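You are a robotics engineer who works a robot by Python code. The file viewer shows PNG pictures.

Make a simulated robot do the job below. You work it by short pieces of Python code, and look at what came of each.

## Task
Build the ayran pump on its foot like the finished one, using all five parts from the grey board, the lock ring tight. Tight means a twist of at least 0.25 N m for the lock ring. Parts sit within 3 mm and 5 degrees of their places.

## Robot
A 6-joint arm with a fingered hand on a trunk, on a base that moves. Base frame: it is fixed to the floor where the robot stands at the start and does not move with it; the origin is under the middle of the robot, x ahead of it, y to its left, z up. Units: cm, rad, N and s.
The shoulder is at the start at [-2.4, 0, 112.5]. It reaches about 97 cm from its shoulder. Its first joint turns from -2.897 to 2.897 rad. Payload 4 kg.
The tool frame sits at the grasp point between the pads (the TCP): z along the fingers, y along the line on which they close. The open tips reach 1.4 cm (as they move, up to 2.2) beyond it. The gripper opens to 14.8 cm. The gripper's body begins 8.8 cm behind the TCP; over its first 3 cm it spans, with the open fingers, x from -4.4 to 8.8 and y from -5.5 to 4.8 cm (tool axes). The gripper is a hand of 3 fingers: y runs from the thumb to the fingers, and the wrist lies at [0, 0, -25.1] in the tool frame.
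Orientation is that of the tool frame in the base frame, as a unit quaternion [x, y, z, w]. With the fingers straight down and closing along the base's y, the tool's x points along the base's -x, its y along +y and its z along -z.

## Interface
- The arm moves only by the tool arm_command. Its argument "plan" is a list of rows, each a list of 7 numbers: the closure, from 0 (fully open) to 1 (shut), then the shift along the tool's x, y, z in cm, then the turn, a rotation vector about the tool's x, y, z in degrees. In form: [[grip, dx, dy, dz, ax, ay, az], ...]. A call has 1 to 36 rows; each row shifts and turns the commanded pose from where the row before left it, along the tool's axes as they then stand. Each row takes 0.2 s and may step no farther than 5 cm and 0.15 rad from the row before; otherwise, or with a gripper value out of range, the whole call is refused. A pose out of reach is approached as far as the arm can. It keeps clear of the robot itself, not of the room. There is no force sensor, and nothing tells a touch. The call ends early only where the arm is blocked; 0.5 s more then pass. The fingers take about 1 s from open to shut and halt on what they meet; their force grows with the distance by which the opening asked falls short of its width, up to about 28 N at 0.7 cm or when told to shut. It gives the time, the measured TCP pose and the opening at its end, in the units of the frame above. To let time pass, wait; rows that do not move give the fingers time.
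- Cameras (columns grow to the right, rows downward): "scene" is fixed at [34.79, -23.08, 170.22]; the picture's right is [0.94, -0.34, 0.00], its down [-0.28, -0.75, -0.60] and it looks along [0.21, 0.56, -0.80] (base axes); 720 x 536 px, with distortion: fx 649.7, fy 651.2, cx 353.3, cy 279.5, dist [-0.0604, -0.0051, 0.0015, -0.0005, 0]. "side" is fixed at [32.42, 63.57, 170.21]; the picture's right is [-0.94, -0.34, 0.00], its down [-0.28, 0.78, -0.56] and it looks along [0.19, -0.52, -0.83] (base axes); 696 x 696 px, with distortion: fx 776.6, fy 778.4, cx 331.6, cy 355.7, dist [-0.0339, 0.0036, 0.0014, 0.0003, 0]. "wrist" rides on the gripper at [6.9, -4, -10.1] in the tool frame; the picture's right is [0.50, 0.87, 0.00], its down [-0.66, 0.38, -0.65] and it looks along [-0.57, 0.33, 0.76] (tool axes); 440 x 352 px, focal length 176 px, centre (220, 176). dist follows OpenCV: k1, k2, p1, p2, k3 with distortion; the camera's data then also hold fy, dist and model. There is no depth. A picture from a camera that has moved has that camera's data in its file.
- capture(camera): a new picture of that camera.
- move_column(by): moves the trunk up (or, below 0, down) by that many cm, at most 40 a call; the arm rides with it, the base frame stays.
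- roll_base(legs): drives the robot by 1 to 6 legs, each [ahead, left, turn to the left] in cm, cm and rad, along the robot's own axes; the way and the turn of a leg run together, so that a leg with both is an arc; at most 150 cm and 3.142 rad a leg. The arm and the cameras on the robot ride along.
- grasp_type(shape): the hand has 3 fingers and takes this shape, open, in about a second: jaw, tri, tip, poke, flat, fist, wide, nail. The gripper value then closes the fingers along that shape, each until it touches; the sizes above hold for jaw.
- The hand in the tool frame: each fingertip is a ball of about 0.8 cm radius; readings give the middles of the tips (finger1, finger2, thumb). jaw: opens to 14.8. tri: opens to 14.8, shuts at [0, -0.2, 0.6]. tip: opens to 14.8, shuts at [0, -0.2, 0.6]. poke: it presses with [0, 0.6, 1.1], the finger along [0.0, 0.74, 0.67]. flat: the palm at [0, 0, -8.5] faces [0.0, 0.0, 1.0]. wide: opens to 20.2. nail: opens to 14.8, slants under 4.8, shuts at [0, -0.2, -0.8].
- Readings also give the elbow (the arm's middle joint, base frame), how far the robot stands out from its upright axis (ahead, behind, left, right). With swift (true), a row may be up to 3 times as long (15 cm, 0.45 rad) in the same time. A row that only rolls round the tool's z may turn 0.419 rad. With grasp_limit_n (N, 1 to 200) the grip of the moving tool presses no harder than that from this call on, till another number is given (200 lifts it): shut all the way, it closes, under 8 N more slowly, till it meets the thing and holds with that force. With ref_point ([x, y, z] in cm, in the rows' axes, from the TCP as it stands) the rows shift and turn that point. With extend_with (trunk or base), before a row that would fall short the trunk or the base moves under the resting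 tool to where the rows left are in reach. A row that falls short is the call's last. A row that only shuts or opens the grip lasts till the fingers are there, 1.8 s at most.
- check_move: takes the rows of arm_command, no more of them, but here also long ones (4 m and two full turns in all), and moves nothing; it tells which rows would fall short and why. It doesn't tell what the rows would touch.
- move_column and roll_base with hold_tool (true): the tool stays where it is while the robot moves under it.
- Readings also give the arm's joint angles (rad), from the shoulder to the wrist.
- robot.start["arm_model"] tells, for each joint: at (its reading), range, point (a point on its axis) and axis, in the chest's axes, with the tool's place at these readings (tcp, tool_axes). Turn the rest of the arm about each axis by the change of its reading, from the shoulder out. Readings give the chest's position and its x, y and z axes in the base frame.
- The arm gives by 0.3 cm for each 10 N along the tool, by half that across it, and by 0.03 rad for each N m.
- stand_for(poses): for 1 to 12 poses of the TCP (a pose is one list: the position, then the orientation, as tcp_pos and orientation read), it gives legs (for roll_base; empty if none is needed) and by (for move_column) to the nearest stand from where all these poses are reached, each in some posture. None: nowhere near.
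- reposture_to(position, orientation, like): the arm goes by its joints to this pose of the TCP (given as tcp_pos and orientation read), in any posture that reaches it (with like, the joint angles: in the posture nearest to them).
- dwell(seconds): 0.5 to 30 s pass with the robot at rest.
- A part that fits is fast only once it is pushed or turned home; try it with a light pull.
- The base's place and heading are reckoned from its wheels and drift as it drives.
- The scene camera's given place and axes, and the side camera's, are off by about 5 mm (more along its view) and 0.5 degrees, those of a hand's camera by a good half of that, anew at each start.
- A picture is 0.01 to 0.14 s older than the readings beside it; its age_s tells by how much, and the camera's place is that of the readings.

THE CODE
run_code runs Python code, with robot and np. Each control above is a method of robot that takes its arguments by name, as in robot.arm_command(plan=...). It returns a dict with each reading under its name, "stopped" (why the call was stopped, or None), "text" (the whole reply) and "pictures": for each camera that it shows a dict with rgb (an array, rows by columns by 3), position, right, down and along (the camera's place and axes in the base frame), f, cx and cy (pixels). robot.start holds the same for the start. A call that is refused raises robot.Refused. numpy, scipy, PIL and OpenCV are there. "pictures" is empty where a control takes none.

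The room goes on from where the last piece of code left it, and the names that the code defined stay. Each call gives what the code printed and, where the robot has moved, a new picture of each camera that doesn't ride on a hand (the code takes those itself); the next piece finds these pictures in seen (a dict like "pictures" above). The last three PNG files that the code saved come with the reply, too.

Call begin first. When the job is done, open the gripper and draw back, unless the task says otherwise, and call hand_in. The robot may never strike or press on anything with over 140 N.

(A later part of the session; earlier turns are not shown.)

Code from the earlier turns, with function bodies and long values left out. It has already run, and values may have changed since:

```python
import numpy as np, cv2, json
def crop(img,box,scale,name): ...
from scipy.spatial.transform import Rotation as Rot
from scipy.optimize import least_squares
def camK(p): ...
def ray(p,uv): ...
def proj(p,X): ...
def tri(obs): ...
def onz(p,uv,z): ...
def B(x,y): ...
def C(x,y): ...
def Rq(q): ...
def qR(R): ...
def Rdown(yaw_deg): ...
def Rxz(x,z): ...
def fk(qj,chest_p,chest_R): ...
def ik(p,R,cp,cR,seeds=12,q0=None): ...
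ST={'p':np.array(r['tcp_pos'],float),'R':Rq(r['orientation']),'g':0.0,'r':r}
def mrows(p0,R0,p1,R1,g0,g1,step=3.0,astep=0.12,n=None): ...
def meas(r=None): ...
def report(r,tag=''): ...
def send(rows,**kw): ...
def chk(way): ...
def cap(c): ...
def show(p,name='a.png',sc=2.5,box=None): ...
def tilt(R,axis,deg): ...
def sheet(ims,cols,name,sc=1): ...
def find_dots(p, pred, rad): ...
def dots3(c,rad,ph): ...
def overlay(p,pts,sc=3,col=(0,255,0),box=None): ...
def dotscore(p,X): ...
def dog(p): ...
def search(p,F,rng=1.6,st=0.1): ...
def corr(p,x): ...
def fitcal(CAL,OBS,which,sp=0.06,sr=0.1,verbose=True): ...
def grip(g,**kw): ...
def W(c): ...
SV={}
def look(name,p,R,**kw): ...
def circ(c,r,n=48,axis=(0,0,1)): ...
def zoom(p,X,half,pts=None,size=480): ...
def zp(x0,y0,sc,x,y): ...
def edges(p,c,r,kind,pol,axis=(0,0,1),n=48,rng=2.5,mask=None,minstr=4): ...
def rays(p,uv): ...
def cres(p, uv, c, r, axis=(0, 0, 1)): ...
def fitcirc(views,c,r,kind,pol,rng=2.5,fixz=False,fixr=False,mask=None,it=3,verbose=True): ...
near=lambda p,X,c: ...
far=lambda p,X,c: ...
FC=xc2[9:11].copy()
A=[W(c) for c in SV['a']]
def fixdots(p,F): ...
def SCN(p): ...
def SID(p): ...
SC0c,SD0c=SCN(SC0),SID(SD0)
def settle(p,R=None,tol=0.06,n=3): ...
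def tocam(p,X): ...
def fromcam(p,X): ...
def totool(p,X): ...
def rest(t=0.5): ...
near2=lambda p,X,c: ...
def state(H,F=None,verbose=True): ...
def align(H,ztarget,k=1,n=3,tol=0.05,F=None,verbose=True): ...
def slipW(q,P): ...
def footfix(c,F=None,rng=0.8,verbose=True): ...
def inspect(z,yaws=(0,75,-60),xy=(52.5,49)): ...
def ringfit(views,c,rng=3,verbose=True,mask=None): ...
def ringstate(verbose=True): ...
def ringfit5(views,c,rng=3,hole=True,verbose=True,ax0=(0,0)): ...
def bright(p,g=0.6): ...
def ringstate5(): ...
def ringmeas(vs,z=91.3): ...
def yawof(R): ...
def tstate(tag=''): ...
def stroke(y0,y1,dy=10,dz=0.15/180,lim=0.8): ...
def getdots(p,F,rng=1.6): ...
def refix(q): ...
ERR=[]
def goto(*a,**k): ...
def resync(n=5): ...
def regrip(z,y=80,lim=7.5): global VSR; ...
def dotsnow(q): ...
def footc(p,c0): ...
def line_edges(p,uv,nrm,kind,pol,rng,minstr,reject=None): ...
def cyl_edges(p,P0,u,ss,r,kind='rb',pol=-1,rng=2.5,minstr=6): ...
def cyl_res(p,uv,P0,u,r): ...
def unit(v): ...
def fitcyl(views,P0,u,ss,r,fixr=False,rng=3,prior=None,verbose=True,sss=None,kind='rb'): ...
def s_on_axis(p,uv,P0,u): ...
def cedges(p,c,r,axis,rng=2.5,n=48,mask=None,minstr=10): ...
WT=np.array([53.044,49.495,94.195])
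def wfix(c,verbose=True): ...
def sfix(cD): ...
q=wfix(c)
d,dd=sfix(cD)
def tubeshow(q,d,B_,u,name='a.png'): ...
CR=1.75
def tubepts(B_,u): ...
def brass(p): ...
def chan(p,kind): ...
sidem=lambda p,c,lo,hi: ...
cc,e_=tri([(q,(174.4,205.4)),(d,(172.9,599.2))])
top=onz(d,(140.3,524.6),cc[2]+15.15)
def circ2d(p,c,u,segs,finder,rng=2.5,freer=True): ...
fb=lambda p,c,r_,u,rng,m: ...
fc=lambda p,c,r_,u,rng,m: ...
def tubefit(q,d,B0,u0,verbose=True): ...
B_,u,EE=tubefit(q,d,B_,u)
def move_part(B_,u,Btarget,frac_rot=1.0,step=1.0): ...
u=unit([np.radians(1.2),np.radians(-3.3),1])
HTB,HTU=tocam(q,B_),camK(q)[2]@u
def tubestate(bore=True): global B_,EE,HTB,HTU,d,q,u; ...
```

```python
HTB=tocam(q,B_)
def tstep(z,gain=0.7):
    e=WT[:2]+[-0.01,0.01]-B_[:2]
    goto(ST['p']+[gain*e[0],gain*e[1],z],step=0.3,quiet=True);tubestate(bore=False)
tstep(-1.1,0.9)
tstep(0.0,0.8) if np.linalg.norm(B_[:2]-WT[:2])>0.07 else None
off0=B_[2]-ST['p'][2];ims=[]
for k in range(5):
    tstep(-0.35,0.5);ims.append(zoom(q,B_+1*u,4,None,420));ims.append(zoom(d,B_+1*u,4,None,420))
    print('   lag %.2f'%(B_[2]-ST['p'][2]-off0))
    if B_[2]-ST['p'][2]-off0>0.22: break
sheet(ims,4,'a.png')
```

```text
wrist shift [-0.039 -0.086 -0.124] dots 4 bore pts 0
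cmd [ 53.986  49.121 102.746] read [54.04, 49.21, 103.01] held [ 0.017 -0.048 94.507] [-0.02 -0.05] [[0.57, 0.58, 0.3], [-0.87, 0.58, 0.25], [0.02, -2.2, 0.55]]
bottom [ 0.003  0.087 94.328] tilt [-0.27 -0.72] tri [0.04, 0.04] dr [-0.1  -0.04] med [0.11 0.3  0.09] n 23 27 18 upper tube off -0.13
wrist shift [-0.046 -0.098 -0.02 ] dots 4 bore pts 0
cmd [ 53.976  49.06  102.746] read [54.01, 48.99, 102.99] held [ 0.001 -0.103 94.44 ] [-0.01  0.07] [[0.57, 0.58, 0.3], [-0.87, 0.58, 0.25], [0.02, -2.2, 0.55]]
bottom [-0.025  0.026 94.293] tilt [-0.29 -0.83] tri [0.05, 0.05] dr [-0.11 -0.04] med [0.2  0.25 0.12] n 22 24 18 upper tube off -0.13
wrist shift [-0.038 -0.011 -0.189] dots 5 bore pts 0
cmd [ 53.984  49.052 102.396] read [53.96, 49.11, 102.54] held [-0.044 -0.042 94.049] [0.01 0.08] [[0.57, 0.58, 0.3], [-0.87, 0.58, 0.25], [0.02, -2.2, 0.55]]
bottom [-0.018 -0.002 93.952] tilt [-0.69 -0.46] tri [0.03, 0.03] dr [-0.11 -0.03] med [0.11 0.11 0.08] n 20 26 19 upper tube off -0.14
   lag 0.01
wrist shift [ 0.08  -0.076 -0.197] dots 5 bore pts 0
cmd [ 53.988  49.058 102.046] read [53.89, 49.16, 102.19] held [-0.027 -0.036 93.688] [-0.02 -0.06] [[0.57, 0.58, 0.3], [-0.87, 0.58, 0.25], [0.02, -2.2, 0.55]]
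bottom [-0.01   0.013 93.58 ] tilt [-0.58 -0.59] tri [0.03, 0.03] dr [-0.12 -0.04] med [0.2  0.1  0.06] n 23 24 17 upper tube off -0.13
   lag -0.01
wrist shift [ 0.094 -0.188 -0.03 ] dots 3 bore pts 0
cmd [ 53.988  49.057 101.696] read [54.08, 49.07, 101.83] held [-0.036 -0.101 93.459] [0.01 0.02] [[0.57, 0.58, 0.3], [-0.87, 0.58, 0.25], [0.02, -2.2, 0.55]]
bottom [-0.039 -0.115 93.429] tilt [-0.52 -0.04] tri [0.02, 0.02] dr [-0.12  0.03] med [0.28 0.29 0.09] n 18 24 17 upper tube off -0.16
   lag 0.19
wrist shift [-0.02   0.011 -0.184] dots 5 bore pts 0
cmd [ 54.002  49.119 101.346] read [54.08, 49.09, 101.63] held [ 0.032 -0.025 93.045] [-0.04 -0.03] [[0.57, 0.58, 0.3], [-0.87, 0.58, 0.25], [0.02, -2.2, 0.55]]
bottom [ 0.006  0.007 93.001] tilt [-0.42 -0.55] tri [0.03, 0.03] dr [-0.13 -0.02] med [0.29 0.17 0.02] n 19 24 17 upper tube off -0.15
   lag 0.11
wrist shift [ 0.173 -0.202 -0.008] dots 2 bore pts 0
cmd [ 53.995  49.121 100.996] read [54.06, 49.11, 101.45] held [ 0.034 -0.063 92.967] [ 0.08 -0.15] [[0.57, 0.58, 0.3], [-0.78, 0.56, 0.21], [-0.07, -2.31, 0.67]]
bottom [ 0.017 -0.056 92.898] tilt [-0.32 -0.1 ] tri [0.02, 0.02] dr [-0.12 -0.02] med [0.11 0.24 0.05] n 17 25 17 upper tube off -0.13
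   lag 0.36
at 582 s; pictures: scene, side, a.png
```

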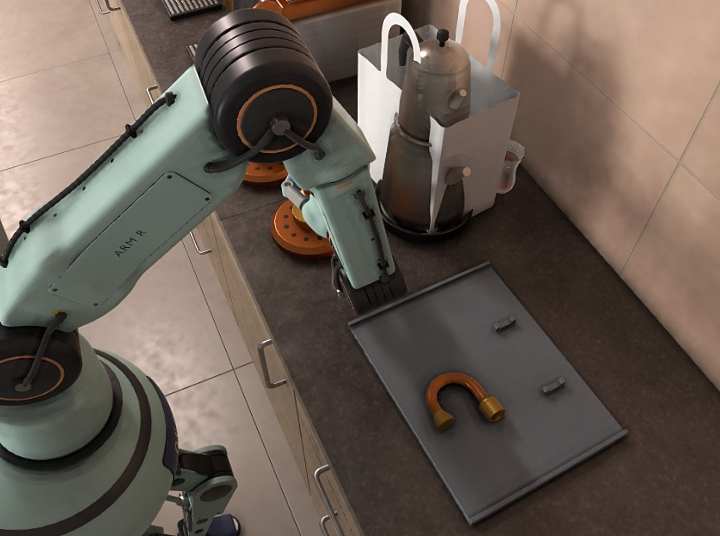

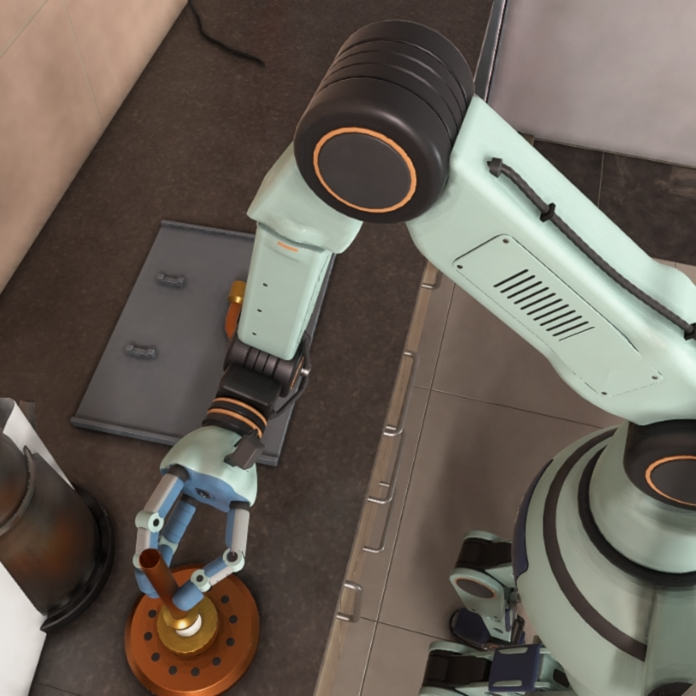

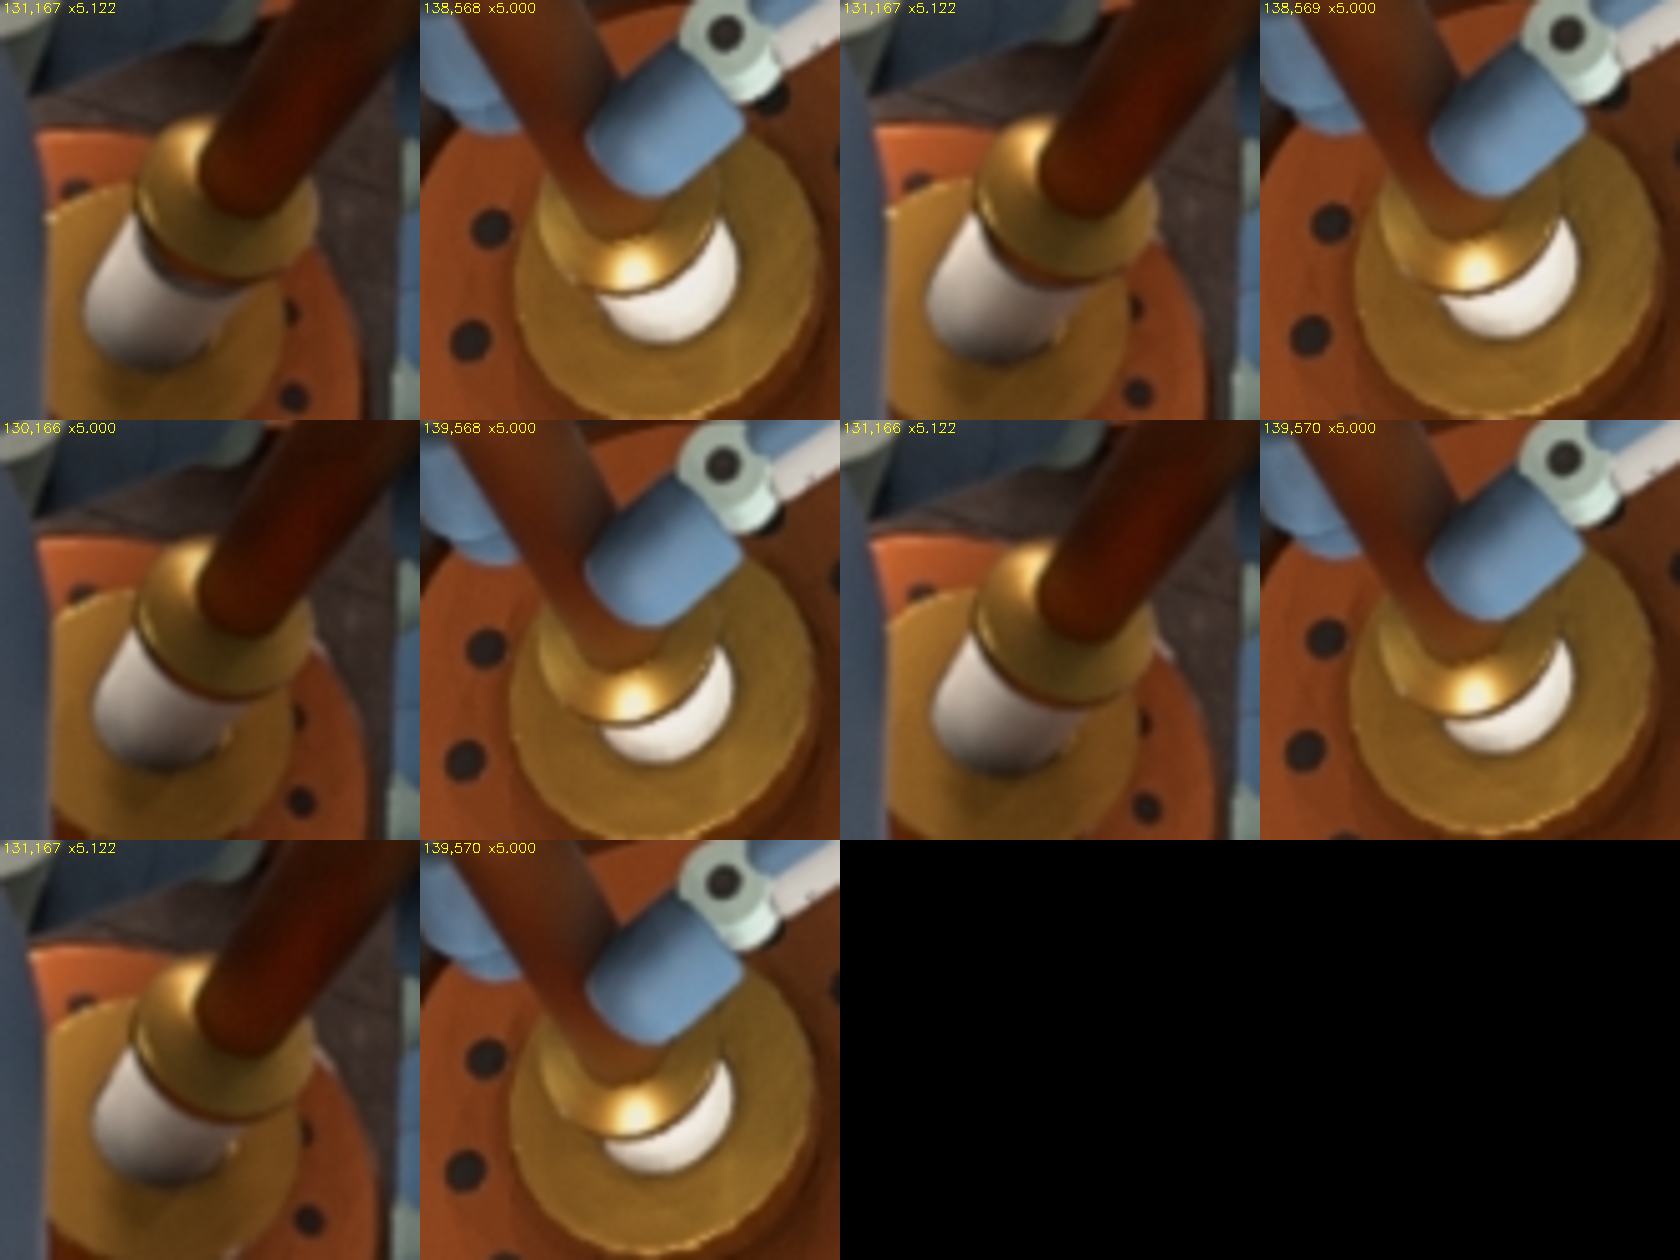

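```python
ims=[zoom(bright(q),B_+1*u,4,None,420),zoom(d,B_+1*u,4,None,420)]
for k in range(2):
    tstep(-0.17,0.0);ims.append(zoom(bright(q),B_+1*u,4,None,420));ims.append(zoom(d,B_+1*u,4,None,420))
    print('   lag %.2f'%(B_[2]-ST['p'][2]-off0))
sheet(ims,4,'a.png')
```

```text
wrist shift [ 0.099 -0.043 -0.228] dots 5 bore pts 0
cmd [ 53.995  49.121 100.826] read [54.01, 49.17, 101.47] held [ 0.024  0.027 92.787] [ 0.08 -0.32] [[0.57, 0.58, 0.3], [-0.78, 0.56, 0.21], [-0.07, -2.31, 0.67]]
bottom [ 0.034 -0.039 92.839] tilt [-0.59 -0.06] tri [0.04, 0.04] dr [-0.11 -0.03] med [0.18 0.22 0.01] n 18 24 17 upper tube off -0.13
   lag 0.47
wrist shift [ 0.014 -0.018 -0.255] dots 4 bore pts 0
cmd [ 53.995  49.121 100.656] read [53.99, 49.23, 101.38] held [ 0.041  0.096 92.591] [ 0.08 -0.44] [[0.65, 0.55, 0.33], [-0.78, 0.56, 0.21], [-0.07, -2.31, 0.67]]
bottom [ 0.056 -0.026 92.763] tilt [-0.66 -0.12] tri [0.05, 0.05] dr [-0.11 -0.02] med [0.2  0.13 0.1 ] n 21 24 17 upper tube off -0.12
   lag 0.56
at 584 s; pictures: scene, side, a.png
```

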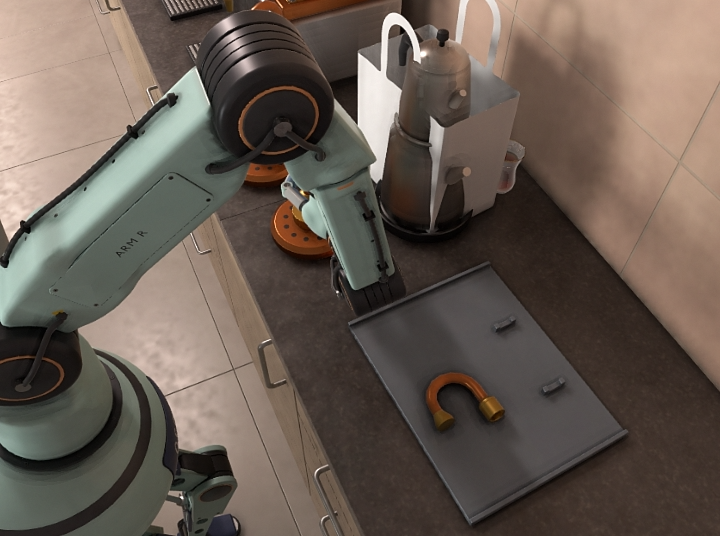

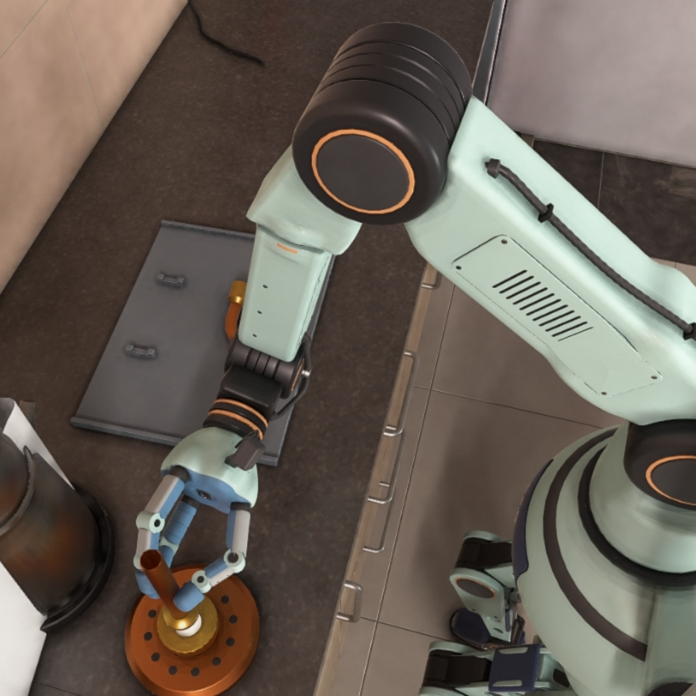

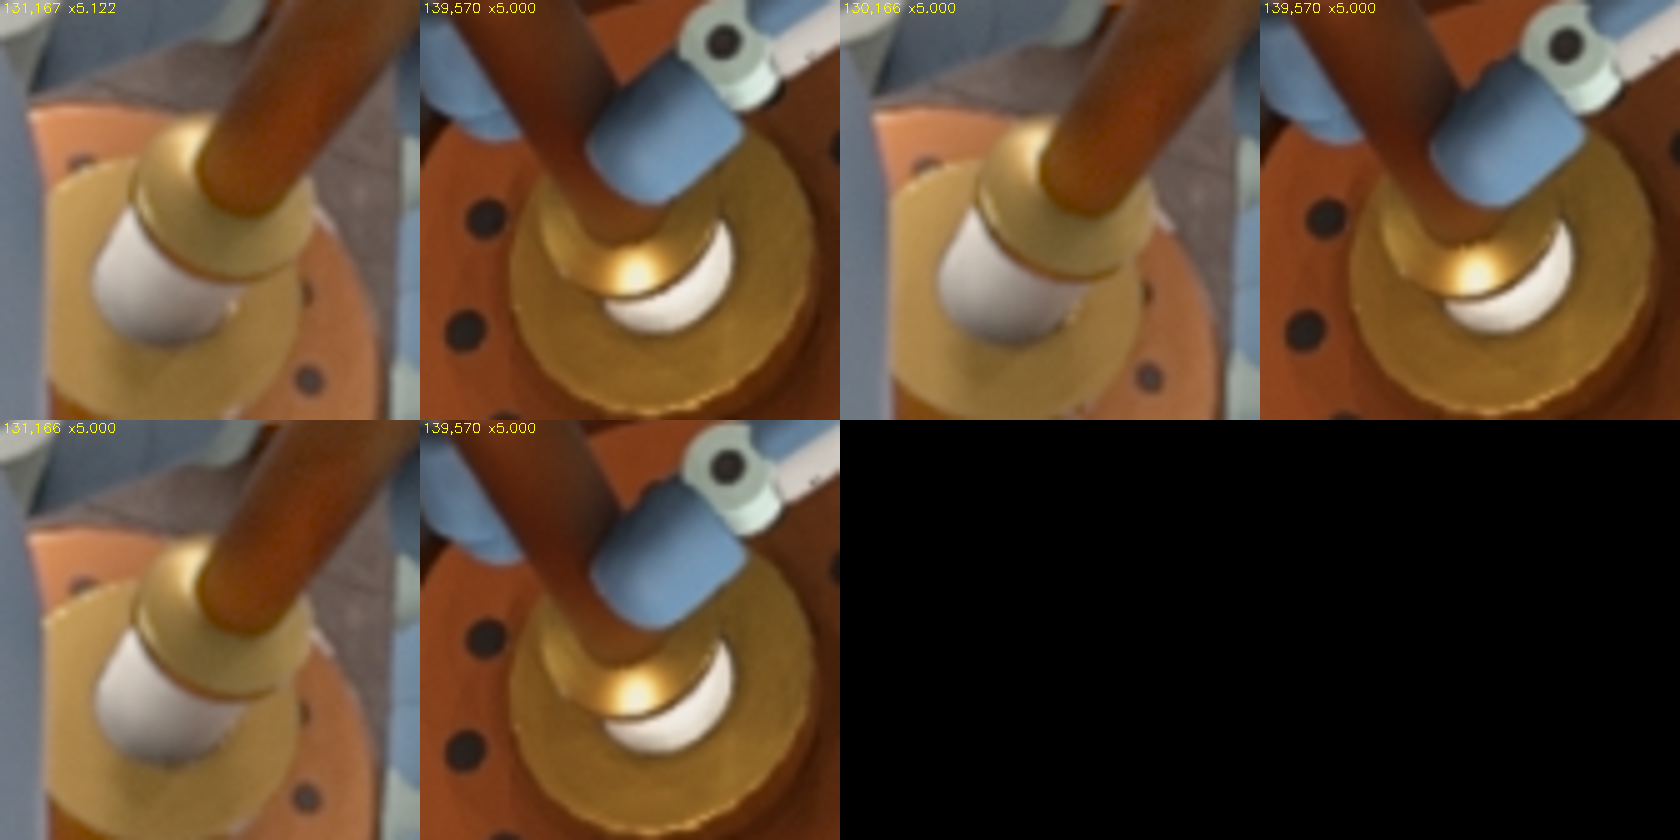

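```python
goto(ST['p']+[0,0,0.5],step=0.3,quiet=True);rest();d_before=sfix(SID(cap('side')))[0]
grip(0.76);grip(0.55);rest();d_after=sfix(SID(cap('side')))[0]
goto(ST['p']+[0,-7,0],step=1.5,quiet=True)
grip(0.2)
# low, level view: camera at about the collar's height
Rl=Rxz([0,0,1],[0,1,0])
goto([55,38,99],Rl,quiet=True);rest();cL=wfix(W(cap('wrist')),'nobore')
show(cL)
sheet([zoom(v,[53,49.5,102],7,None,600) for v in (d_before,d_after)],2,'b.png')
```

```text
wrist shift [-0.01  -0.187 -0.133] dots 8 bore pts 0
at 592 s; pictures: scene, side, a.png, b.png
```

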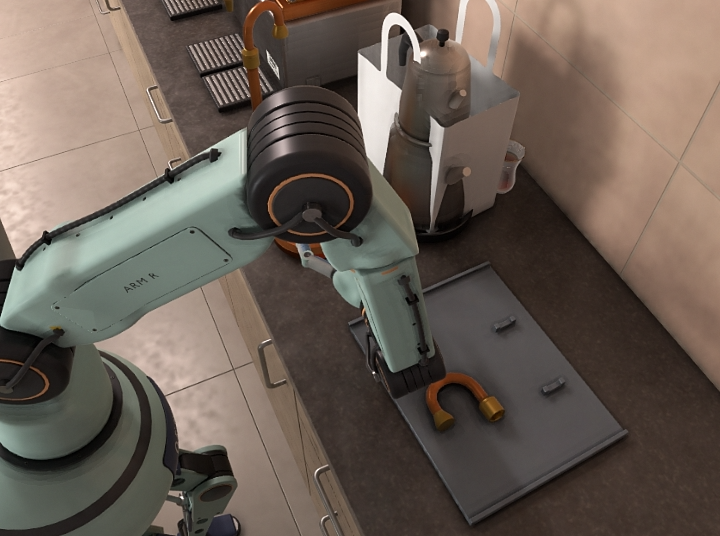

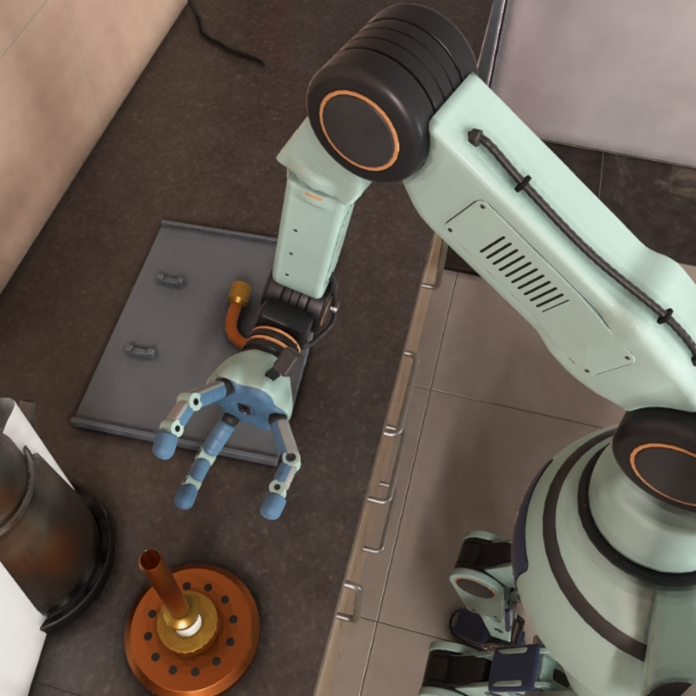

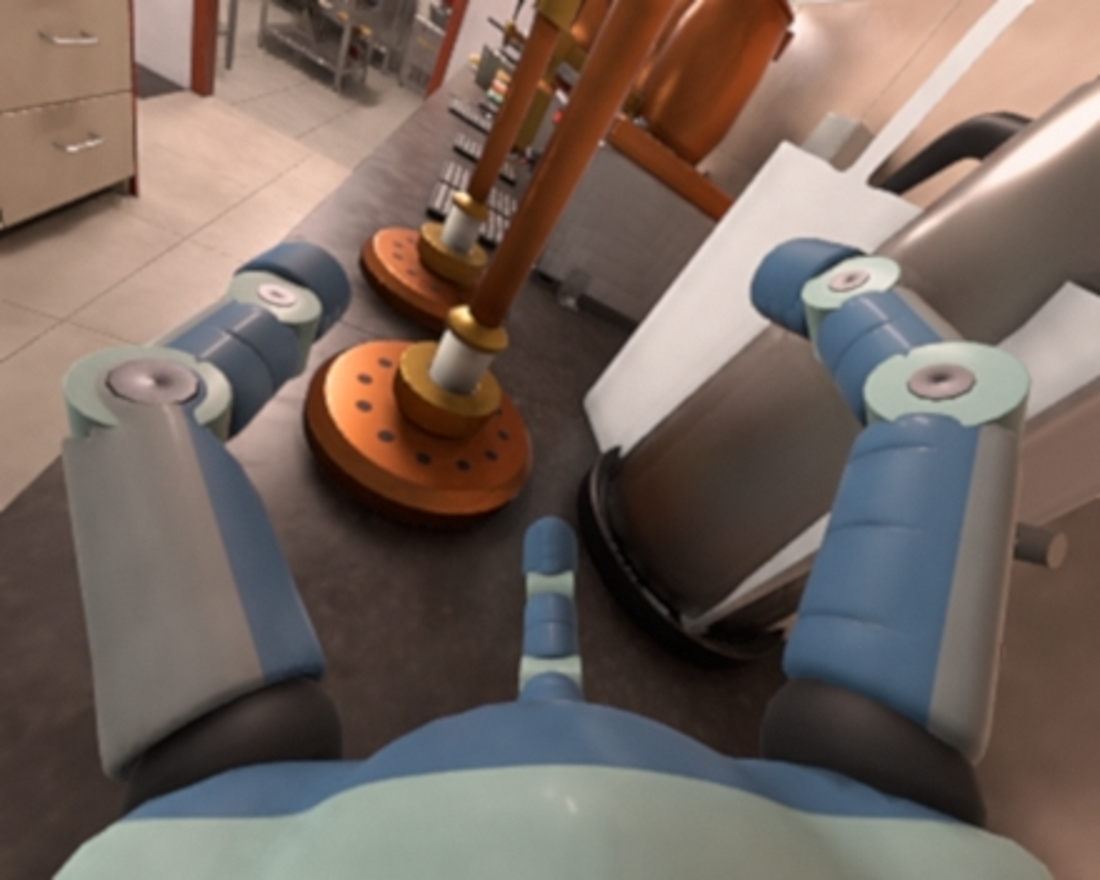

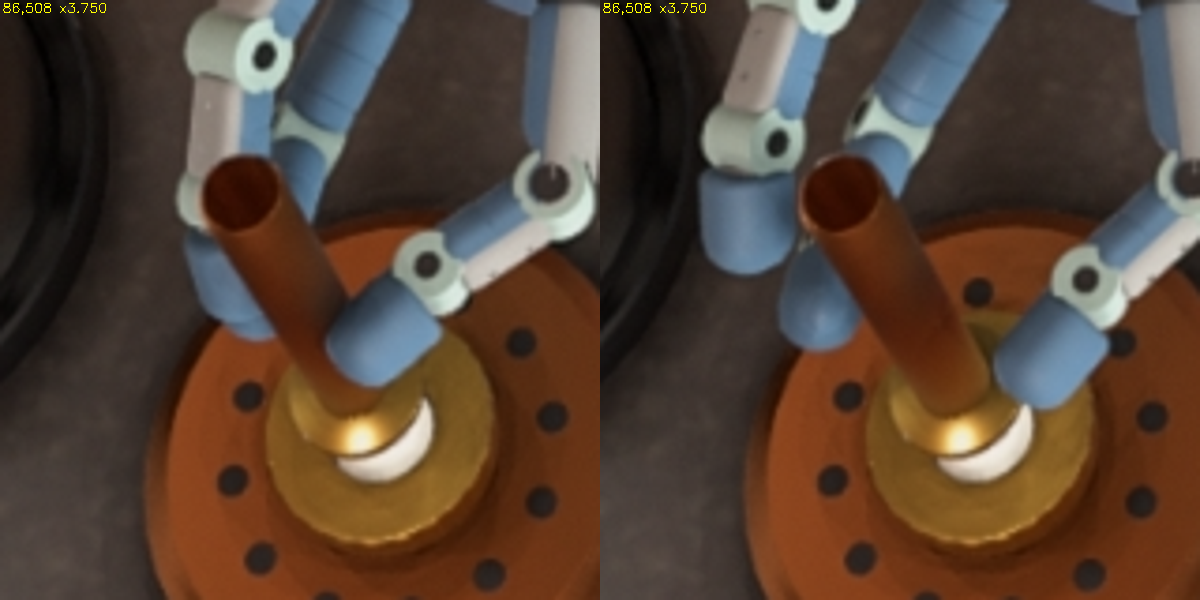

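```python
GC=np.array([49.79,68.43])
def modelpts(c):
    return np.vstack([circ([*c,90.97],3.04,28),circ([*c,94.2],1.72,20),circ([*c,94.5],1.72,20)])
a=[zoom(bright(cL,0.8),[*FC,93],4.5,modelpts(FC),500),zoom(bright(cL,0.8),[*GC,93],4.5,modelpts(GC),500)]
goto([56,30,106],Rl,quiet=True)
goto([58,22,106],tilt(Rdown(-90),[1,0,0],45),quiet=True)
goto([64,9,100],Rdown(-80),quiet=True);rest()
cS=SCN(cap('scene'));cD=SID(cap('side'))
a+=[zoom(cS,[*FC,93],4.5,modelpts(FC),500),zoom(SC0c,[*GC,93],4.5,modelpts(GC),500)]
sheet(a,2,'a.png')
print(np.array(ERR[-4:]))
```

```text
[[-0.12   0.13   0.27  -0.    -0.002  0.006]
 [ 0.25  -0.02   0.44  -0.006 -0.002  0.004]
 [ 0.17   0.06   0.38   0.001  0.003  0.001]
 [ 0.07  -0.04   0.26  -0.     0.003 -0.003]]
at 597 s; pictures: scene, side, a.png
```

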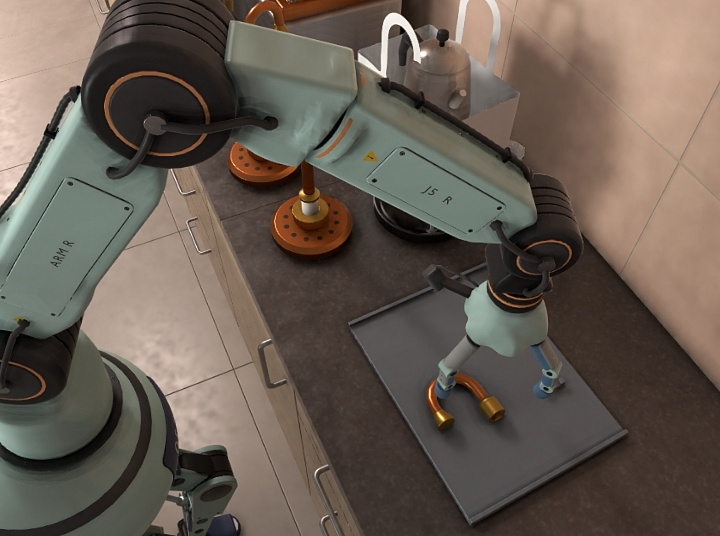

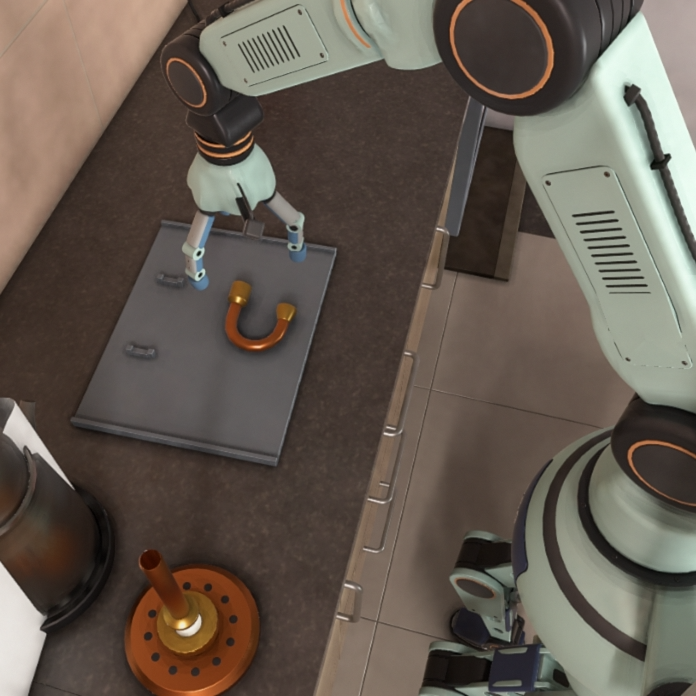

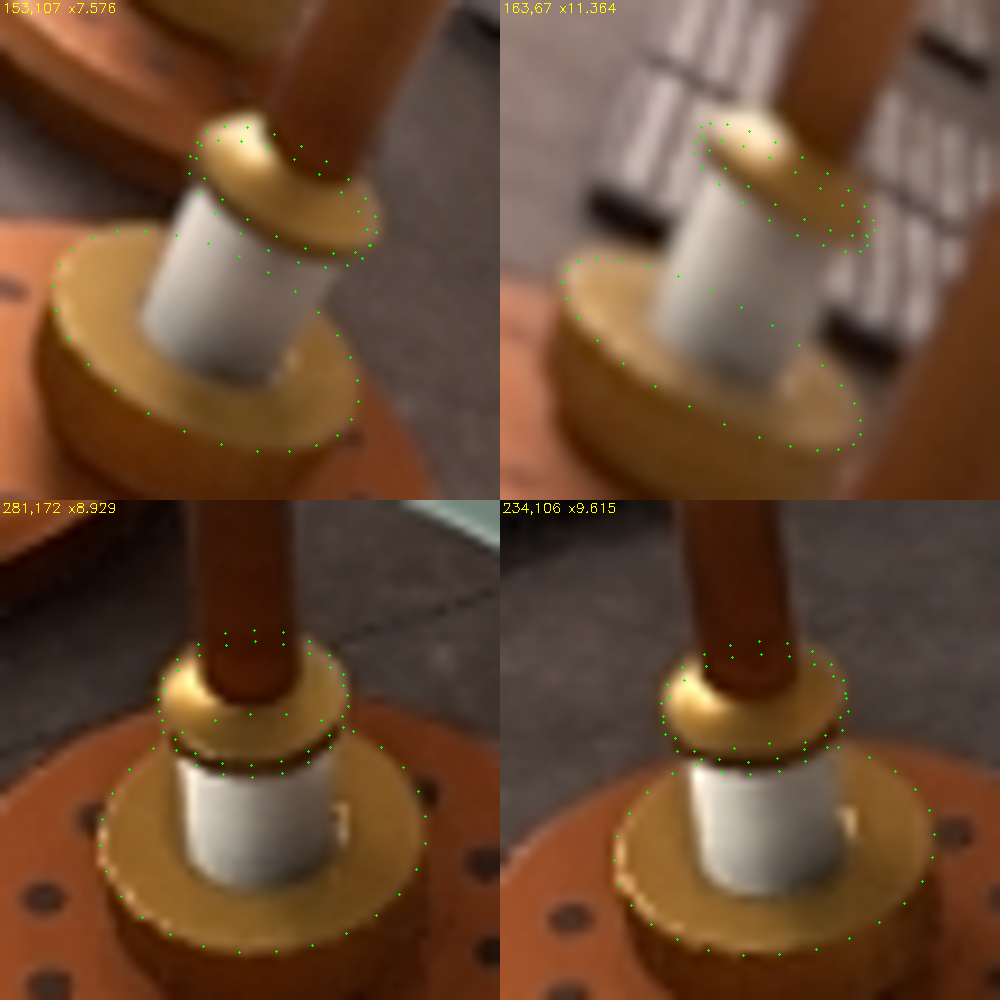

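```python
resync(4);grip(0.0)
for p,y in [([63.5,10,95],-80),([63.5,10,94.5],-140),([63.5,10,95],-20),([64,9,95],45)]:
    look('neck',p,Rdown(y))
NVW=[W(c) for c in SV['neck']]
NK=dict(L=5.0,Ra=3.4,rp=0.8,rs=1.33)
def neck_line(g):
    L,Ra=g['L'],g['Ra'];P=[];T=[];r_=[];kind=[]
    for s_ in np.arange(0.3,2.3,0.25): P.append([0,s_]);T.append([0,1]);r_.append(g['rs']);kind.append(0)
    for s_ in np.arange(3.6,L,0.35): P.append([0,s_]);T.append([0,1]);r_.append(g['rp']);kind.append(1)
    for a in np.radians(np.arange(0,176,6)): P.append([Ra-Ra*np.cos(a),L+Ra*np.sin(a)]);T.append([np.sin(a),np.cos(a)]);r_.append(g['rp']);kind.append(1)
    return np.array(P),np.array(T),np.array(r_),np.array(kind)
def neck_world(O,Rn,g):
    P,T,r_,kind=neck_line(g);return O+P@Rn[:,:2].T,T@Rn[:,:2].T,r_,kind   # Rn columns: n (to nozzle), u (up), n x u
def neck_edges(p,O,Rn,g,rng,use=None):
    X,T,r_,kind=neck_world(O,Rn,g);v=X-p['position'];v/=np.linalg.norm(v,axis=1)[:,None];n=np.cross(T,v);sn=np.linalg.norm(n,axis=1);n/=sn[:,None];out=[]
    for sg in (1,-1):
        S=X+sg*r_[:,None]*n;a=proj(p,S);t=proj(p,S+0.05*T)-a;nr=np.c_[t[:,1],-t[:,0]];nr/=np.linalg.norm(nr,axis=1)[:,None];nr*=np.sign(((a-proj(p,X))*nr).sum(1))[:,None]
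        for i in range(len(X)):
            if sn[i]<0.3 or (use is not None and not use(i,kind[i],S[i])): continue
            e=line_edges(p,a[i:i+1],nr[i:i+1],'rb',-1,rng,7)
            if len(e): out.append([e[0,0],e[0,1],i])
    return np.array(out).reshape(-1,3)
def neck_res(p,E,O,Rn,g):
    if len(E)==0: return np.zeros(0)
    X,T,r_,kind=neck_world(O,Rn,dict(g,L=g['L']));i=E[:,2].astype(int)
    o,v=rays(p,E[:,:2]);n=np.cross(v,T[i]);n/=np.linalg.norm(n,axis=1)[:,None];dist=np.abs(((X[i]-o)*n).sum(1))
    return (dist-r_[i])*p['f']/((X[i]-o)@p['along'])
def neck_line(g):
    L,Ra=g['L'],g['Ra'];P=[];T=[];r_=[];kind=[]
    for s_ in np.arange(0.3,2.3,0.25): P.append([0,s_]);T.append([0,1]);r_.append(g['rs']);kind.append(0)
    for s_ in (3.6,3.95,4.3,4.65): P.append([0,s_]);T.append([0,1]);r_.append(g['rp']);kind.append(1)
    for a in np.radians(np.arange(0,171,6)): P.append([Ra-Ra*np.cos(a),L+Ra*np.sin(a)]);T.append([np.sin(a),np.cos(a)]);r_.append(g['rp']);kind.append(1)
    return np.array(P),np.array(T),np.array(r_),np.array(kind)
def neck_fit(views,O,Rn,g,shape=False,rng=4,use=None,opening=None,prior=0.05,its=5):
    x=np.zeros(10)
    def mk(x):
        g2=dict(g)
        if shape:
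            for k,nm in enumerate(('L','Ra','rp','rs')): g2[nm]=g[nm]+x[6+k]
        return O+x[:3],Rot.from_rotvec(x[3:6]/5).as_matrix()@Rn,g2
    for it in range(its):
        m=mk(x);E=[neck_edges(p,*m,rng if it<2 else 1.8,None if use is None else (lambda i,k,S,j=j:use(j,i,k,S))) for j,p in enumerate(views)]
        def f(y):
            m=mk(y-1);res=[neck_res(p,e,*m) for p,e in zip(views,E)]+[(y-1)*prior]
            if opening: res+=[(proj(p,m[0])[0]-uv)*2 for p,uv in opening]
            return np.concatenate(res)
        rr=least_squares(f,x+1,loss='soft_l1',f_scale=0.4);x=rr.x-1
    m=mk(x);print('O',m[0],'u',m[1][:,1],'n',m[1][:,0],{k:round(float(v),3) for k,v in m[2].items()},'n',[len(e) for e in E],'med',[round(float(np.median(np.abs(neck_res(p,e,*m)))),2) for p,e in zip(views,E) if len(e)])
    return (*m,E)
def Rnu(n,u):
    u=unit(u);n=unit(np.array(n)-u*(np.array(n)@u));return np.column_stack([n,u,np.cross(n,u)])
op=[(A[14],zp(154,77,3.75,599,607)),(A[8],zp(255,0,3.117,153,131)),(A[10],zp(257,-17,3.117,563,315))]
O0,_=tri(op);print(O0,_)
VV=NVW+[A[12],A[13],A[14]]
NO,NR,NK,E=neck_fit(VV,O0,Rnu([-1,-0.15,0],[-0.15,1,-0.1]),NK,shape=True,rng=6,opening=op,its=6)
def neckpts(O,Rn,g):
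    X,T,r_,k=neck_world(O,Rn,g);return np.vstack([X,circ(O,g['rs'],24,Rn[:,1]),circ(O+2.5*Rn[:,1],g['rs'],24,Rn[:,1])])
sheet([zoom(v,[63,10,88],7,neckpts(NO,NR,NK),480) for v in VV[:6]],3,'a.png')
```

```text
resync [0.092 0.033 0.337] [-0.07   0.021  0.113]
[66.132  6.573 88.411] [0.12, 0.17, 0.07]
O [66.229  6.636 88.206] u [-0.128  0.984 -0.121] n [-0.991 -0.124  0.047] {'L': 5.136, 'Ra': 3.411, 'rp': 0.708, 'rs': 1.311} n [79, 81, 82, 82, 81, 82, 82] med [0.34, 0.38, 0.27, 0.38, 0.28, 0.4, 0.2]
at 610 s; pictures: scene, side, a.png
```

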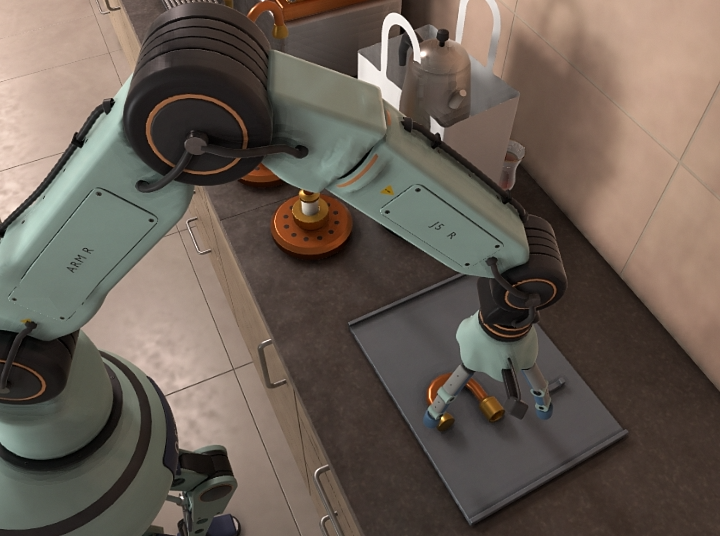

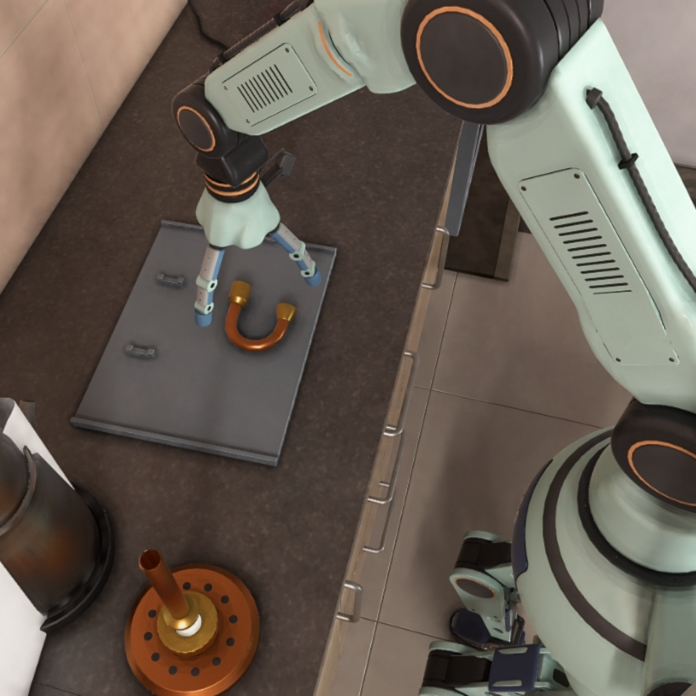

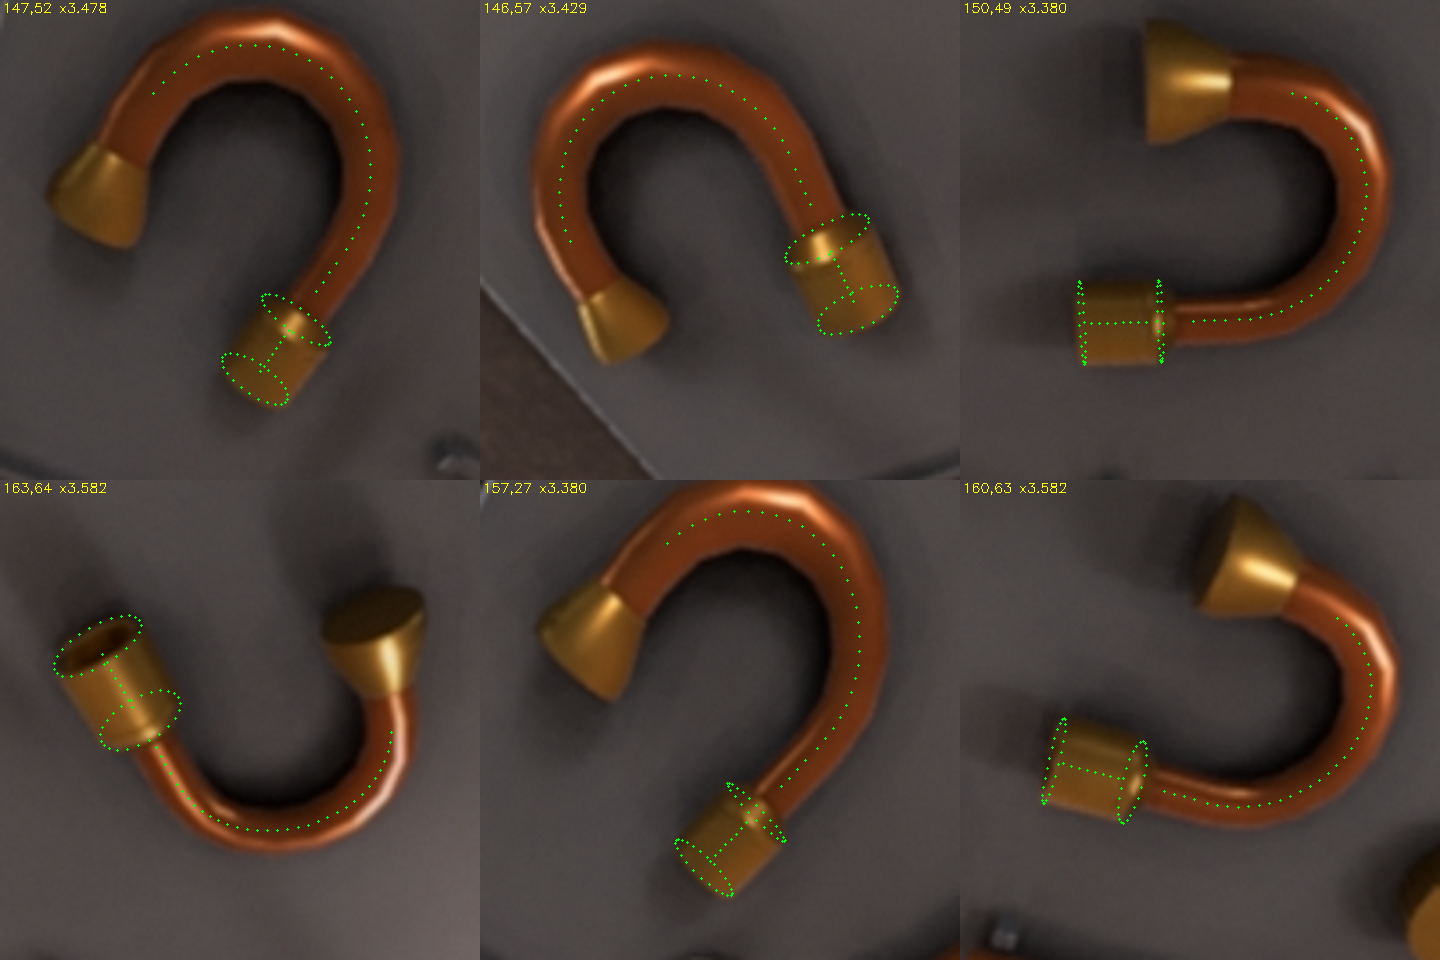

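```python
th=np.radians(20);Cc=NO+NK['Ra']*NR[:,0]+NK['L']*NR[:,1]
outw=-np.cos(th)*NR[:,0]+np.sin(th)*NR[:,1];tang=np.sin(th)*NR[:,0]+np.cos(th)*NR[:,1]
RN=Rxz(tang,[0,0,-1]);PN=Cc+3.74*outw;print(PN,yawof(RN),RN[:,1],outw)
goto([64,10,96],Rdown(-10),quiet=True);grip(0.74,grasp_limit_n=7.5)
goto([PN[0],PN[1],92],RN);rest();c=W(cap('wrist'))
O2,R2,_,E=neck_fit([c],NO,NR,NK,rng=3,prior=np.r_[0.1,0.1,30,30,30,0.1,1,1,1,1])
for z in (89.2,88.7,88.5,88.35,88.2):
    goto([PN[0],PN[1],z],RN,step=0.9);rest()
    print('   ',ST['r']['tcp_pos'],ST['r']['fingertips'])
cpre=W(cap('wrist'))
O2,R2,_,E=neck_fit([cpre],NO,NR,NK,rng=3,prior=np.r_[0.1,0.1,30,30,30,0.1,1,1,1,1])
show(cpre)
```

```text
[65.508 12.963 87.422] -62.49166580264567 [0.887 0.462 0.   ] [ 0.888  0.453 -0.086]
 t 616.6 pos [65.54 12.83 91.88] err [ 0.032 -0.133 -0.12 ] rerr [-0.077  0.315 -0.183] w 3.83 q [ 0.204  0.552  0.     1.693  0.037  0.773 -0.707] 
O [66.149  6.699 88.208] u [-0.138  0.983 -0.121] n [-0.99  -0.133  0.046] {'L': 5.136, 'Ra': 3.411, 'rp': 0.708, 'rs': 1.311} n [68] med [0.2]
 t 618.4 pos [65.54 12.85 89.1 ] err [ 0.032 -0.113 -0.1  ] rerr [ 0.021  0.255 -0.025] w 3.83 q [ 0.202  0.597  0.     1.707  0.04   0.714 -0.712] 
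    [65.57, 12.84, 89.12] [[2.3, 1.35, 0.58], [-2.45, 1.26, 0.59], [-0.05, -2.68, 0.58]]
 t 619.4 pos [65.43 12.88 88.59] err [-0.078 -0.083 -0.11 ] rerr [ 0.021  0.255 -0.025] w 3.83 q [ 0.202  0.606  0.     1.707  0.04   0.703 -0.712] 
    [65.42, 12.88, 88.59] [[2.3, 1.35, 0.58], [-2.45, 1.26, 0.59], [-0.05, -2.68, 0.58]]
 t 620.4 pos [65.46 12.92 88.46] err [-0.048 -0.043 -0.04 ] rerr [-0.136  0.217 -0.025] w 3.83 q [ 0.202  0.609  0.     1.707  0.04   0.7   -0.712] 
    [65.46, 12.92, 88.46] [[2.3, 1.35, 0.58], [-2.45, 1.26, 0.59], [-0.05, -2.68, 0.58]]
 t 621.5 pos [65.57 12.82 88.33] err [ 0.062 -0.143 -0.02 ] rerr [-0.136  0.217 -0.025] w 3.83 q [ 0.202  0.614  0.     1.703  0.04   0.7   -0.712] 
    [65.56, 12.81, 88.33] [[2.3, 1.35, 0.58], [-2.36, 1.27, 0.61], [-0.05, -2.68, 0.58]]
 t 622.3 pos [65.57 12.81 88.32] err [ 0.062 -0.153  0.12 ] rerr [-0.039  0.157 -0.025] w 3.91 q [ 0.202  0.614  0.     1.703  0.04   0.698 -0.712] 
    [65.56, 12.81, 88.32] [[2.3, 1.35, 0.58], [-2.36, 1.27, 0.61], [-0.05, -2.68, 0.58]]
O [66.261  6.63  88.269] u [-0.138  0.983 -0.119] n [-0.99  -0.134  0.045] {'L': 5.136, 'Ra': 3.411, 'rp': 0.708, 'rs': 1.311} n [82] med [0.32]
at 623 s; pictures: scene, side, a.png
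```

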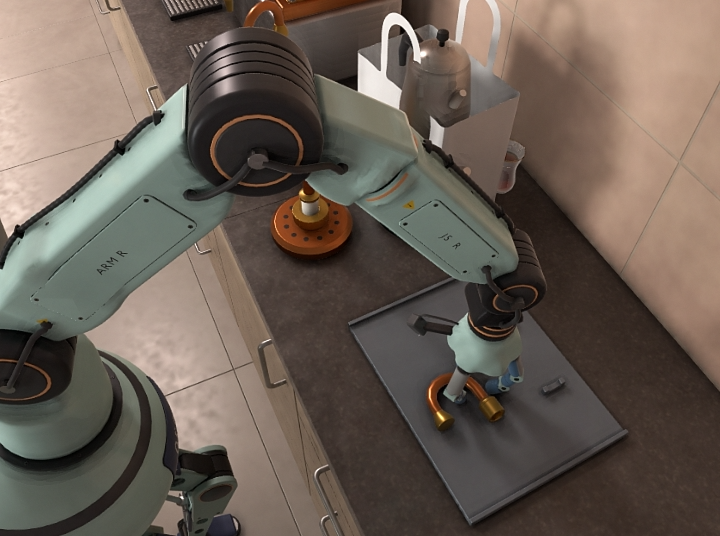

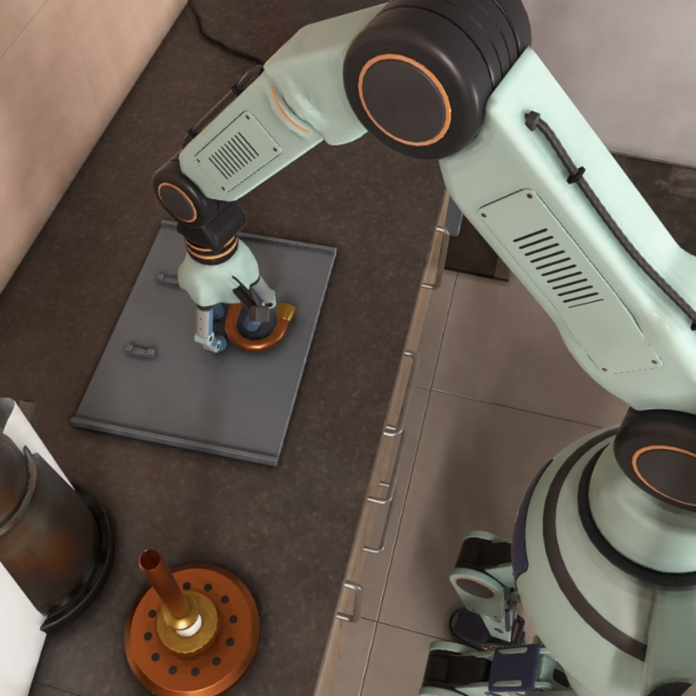

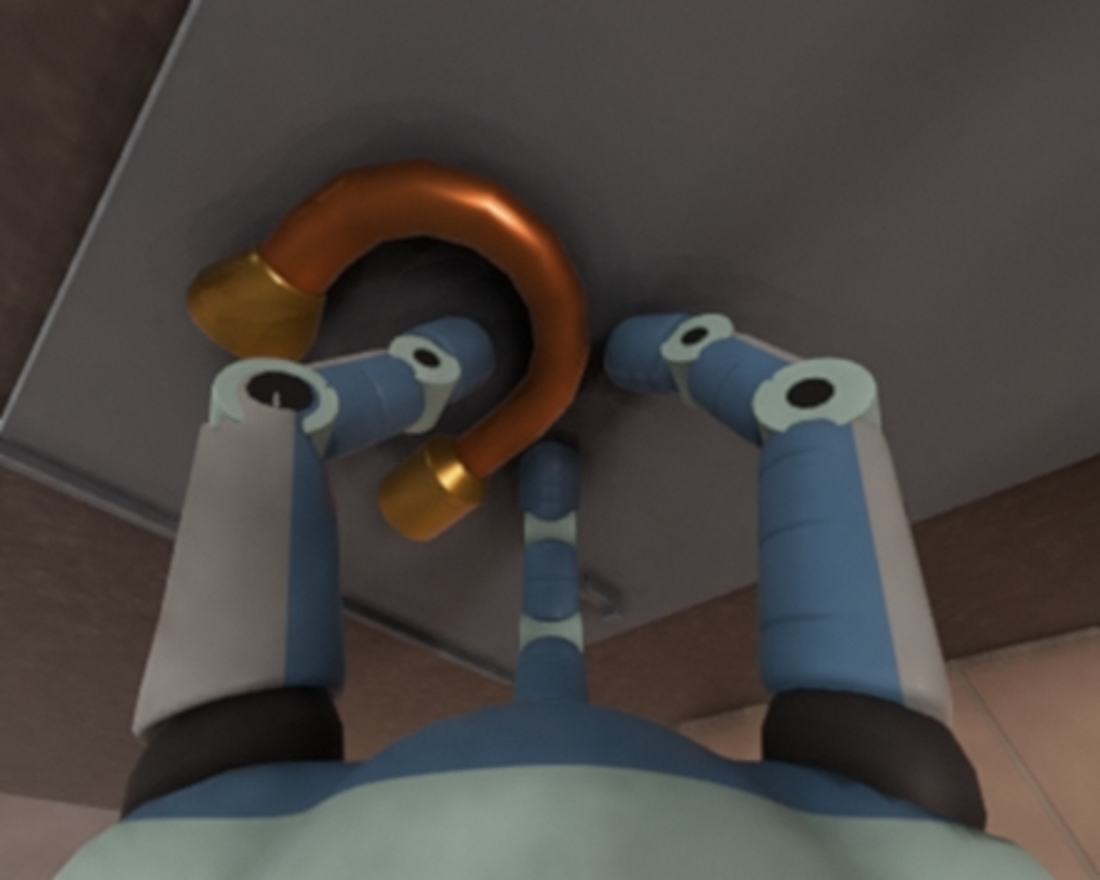

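```python
goto([PN[0],PN[1]+0.08,88.39],RN,quiet=True);rest()
ims=[]
for g in (0.84,0.87,0.895):
    grip(g,grasp_limit_n=14);rest();print(g,ST['r']['width'],ST['r']['fingertips'],ST['r']['tcp_pos']);c=W(cap('wrist'));ims.append(c['rgb'][50:250,60:300])
cg=c
O2,R2,_,E=neck_fit([cg],NO,NR,NK,rng=4)
print('tool',totool(cg,O2),cg['Rt'].T@R2)
sheet(ims,3,'a.png',2.3)
```

```text
0.84 2.58 [[1.57, 0.8, 0.45], [-1.55, 0.79, 0.57], [-0.01, -1.8, 0.56]] [65.63, 12.96, 88.31]
0.87 2.08 [[1.0, 0.75, 0.42], [-0.86, 0.69, 0.35], [-0.03, -1.82, 0.51]] [65.67, 13.0, 88.37]
0.895 2.15 [[1.11, 0.64, 0.31], [-0.86, 0.69, 0.35], [0.12, -1.73, 0.56]] [65.66, 13.0, 88.35]
O [66.139  6.477 88.391] u [-0.112  0.985 -0.128] n [-0.994 -0.11   0.023] {'L': 5.136, 'Ra': 3.411, 'rp': 0.708, 'rs': 1.311} n [62] med [0.23]
tool [-6.008 -2.586 -0.046] [[ 0.361  0.926 -0.114]
 [-0.932  0.356 -0.064]
 [-0.019  0.129  0.991]]
at 628 s; pictures: scene, side, a.png
```

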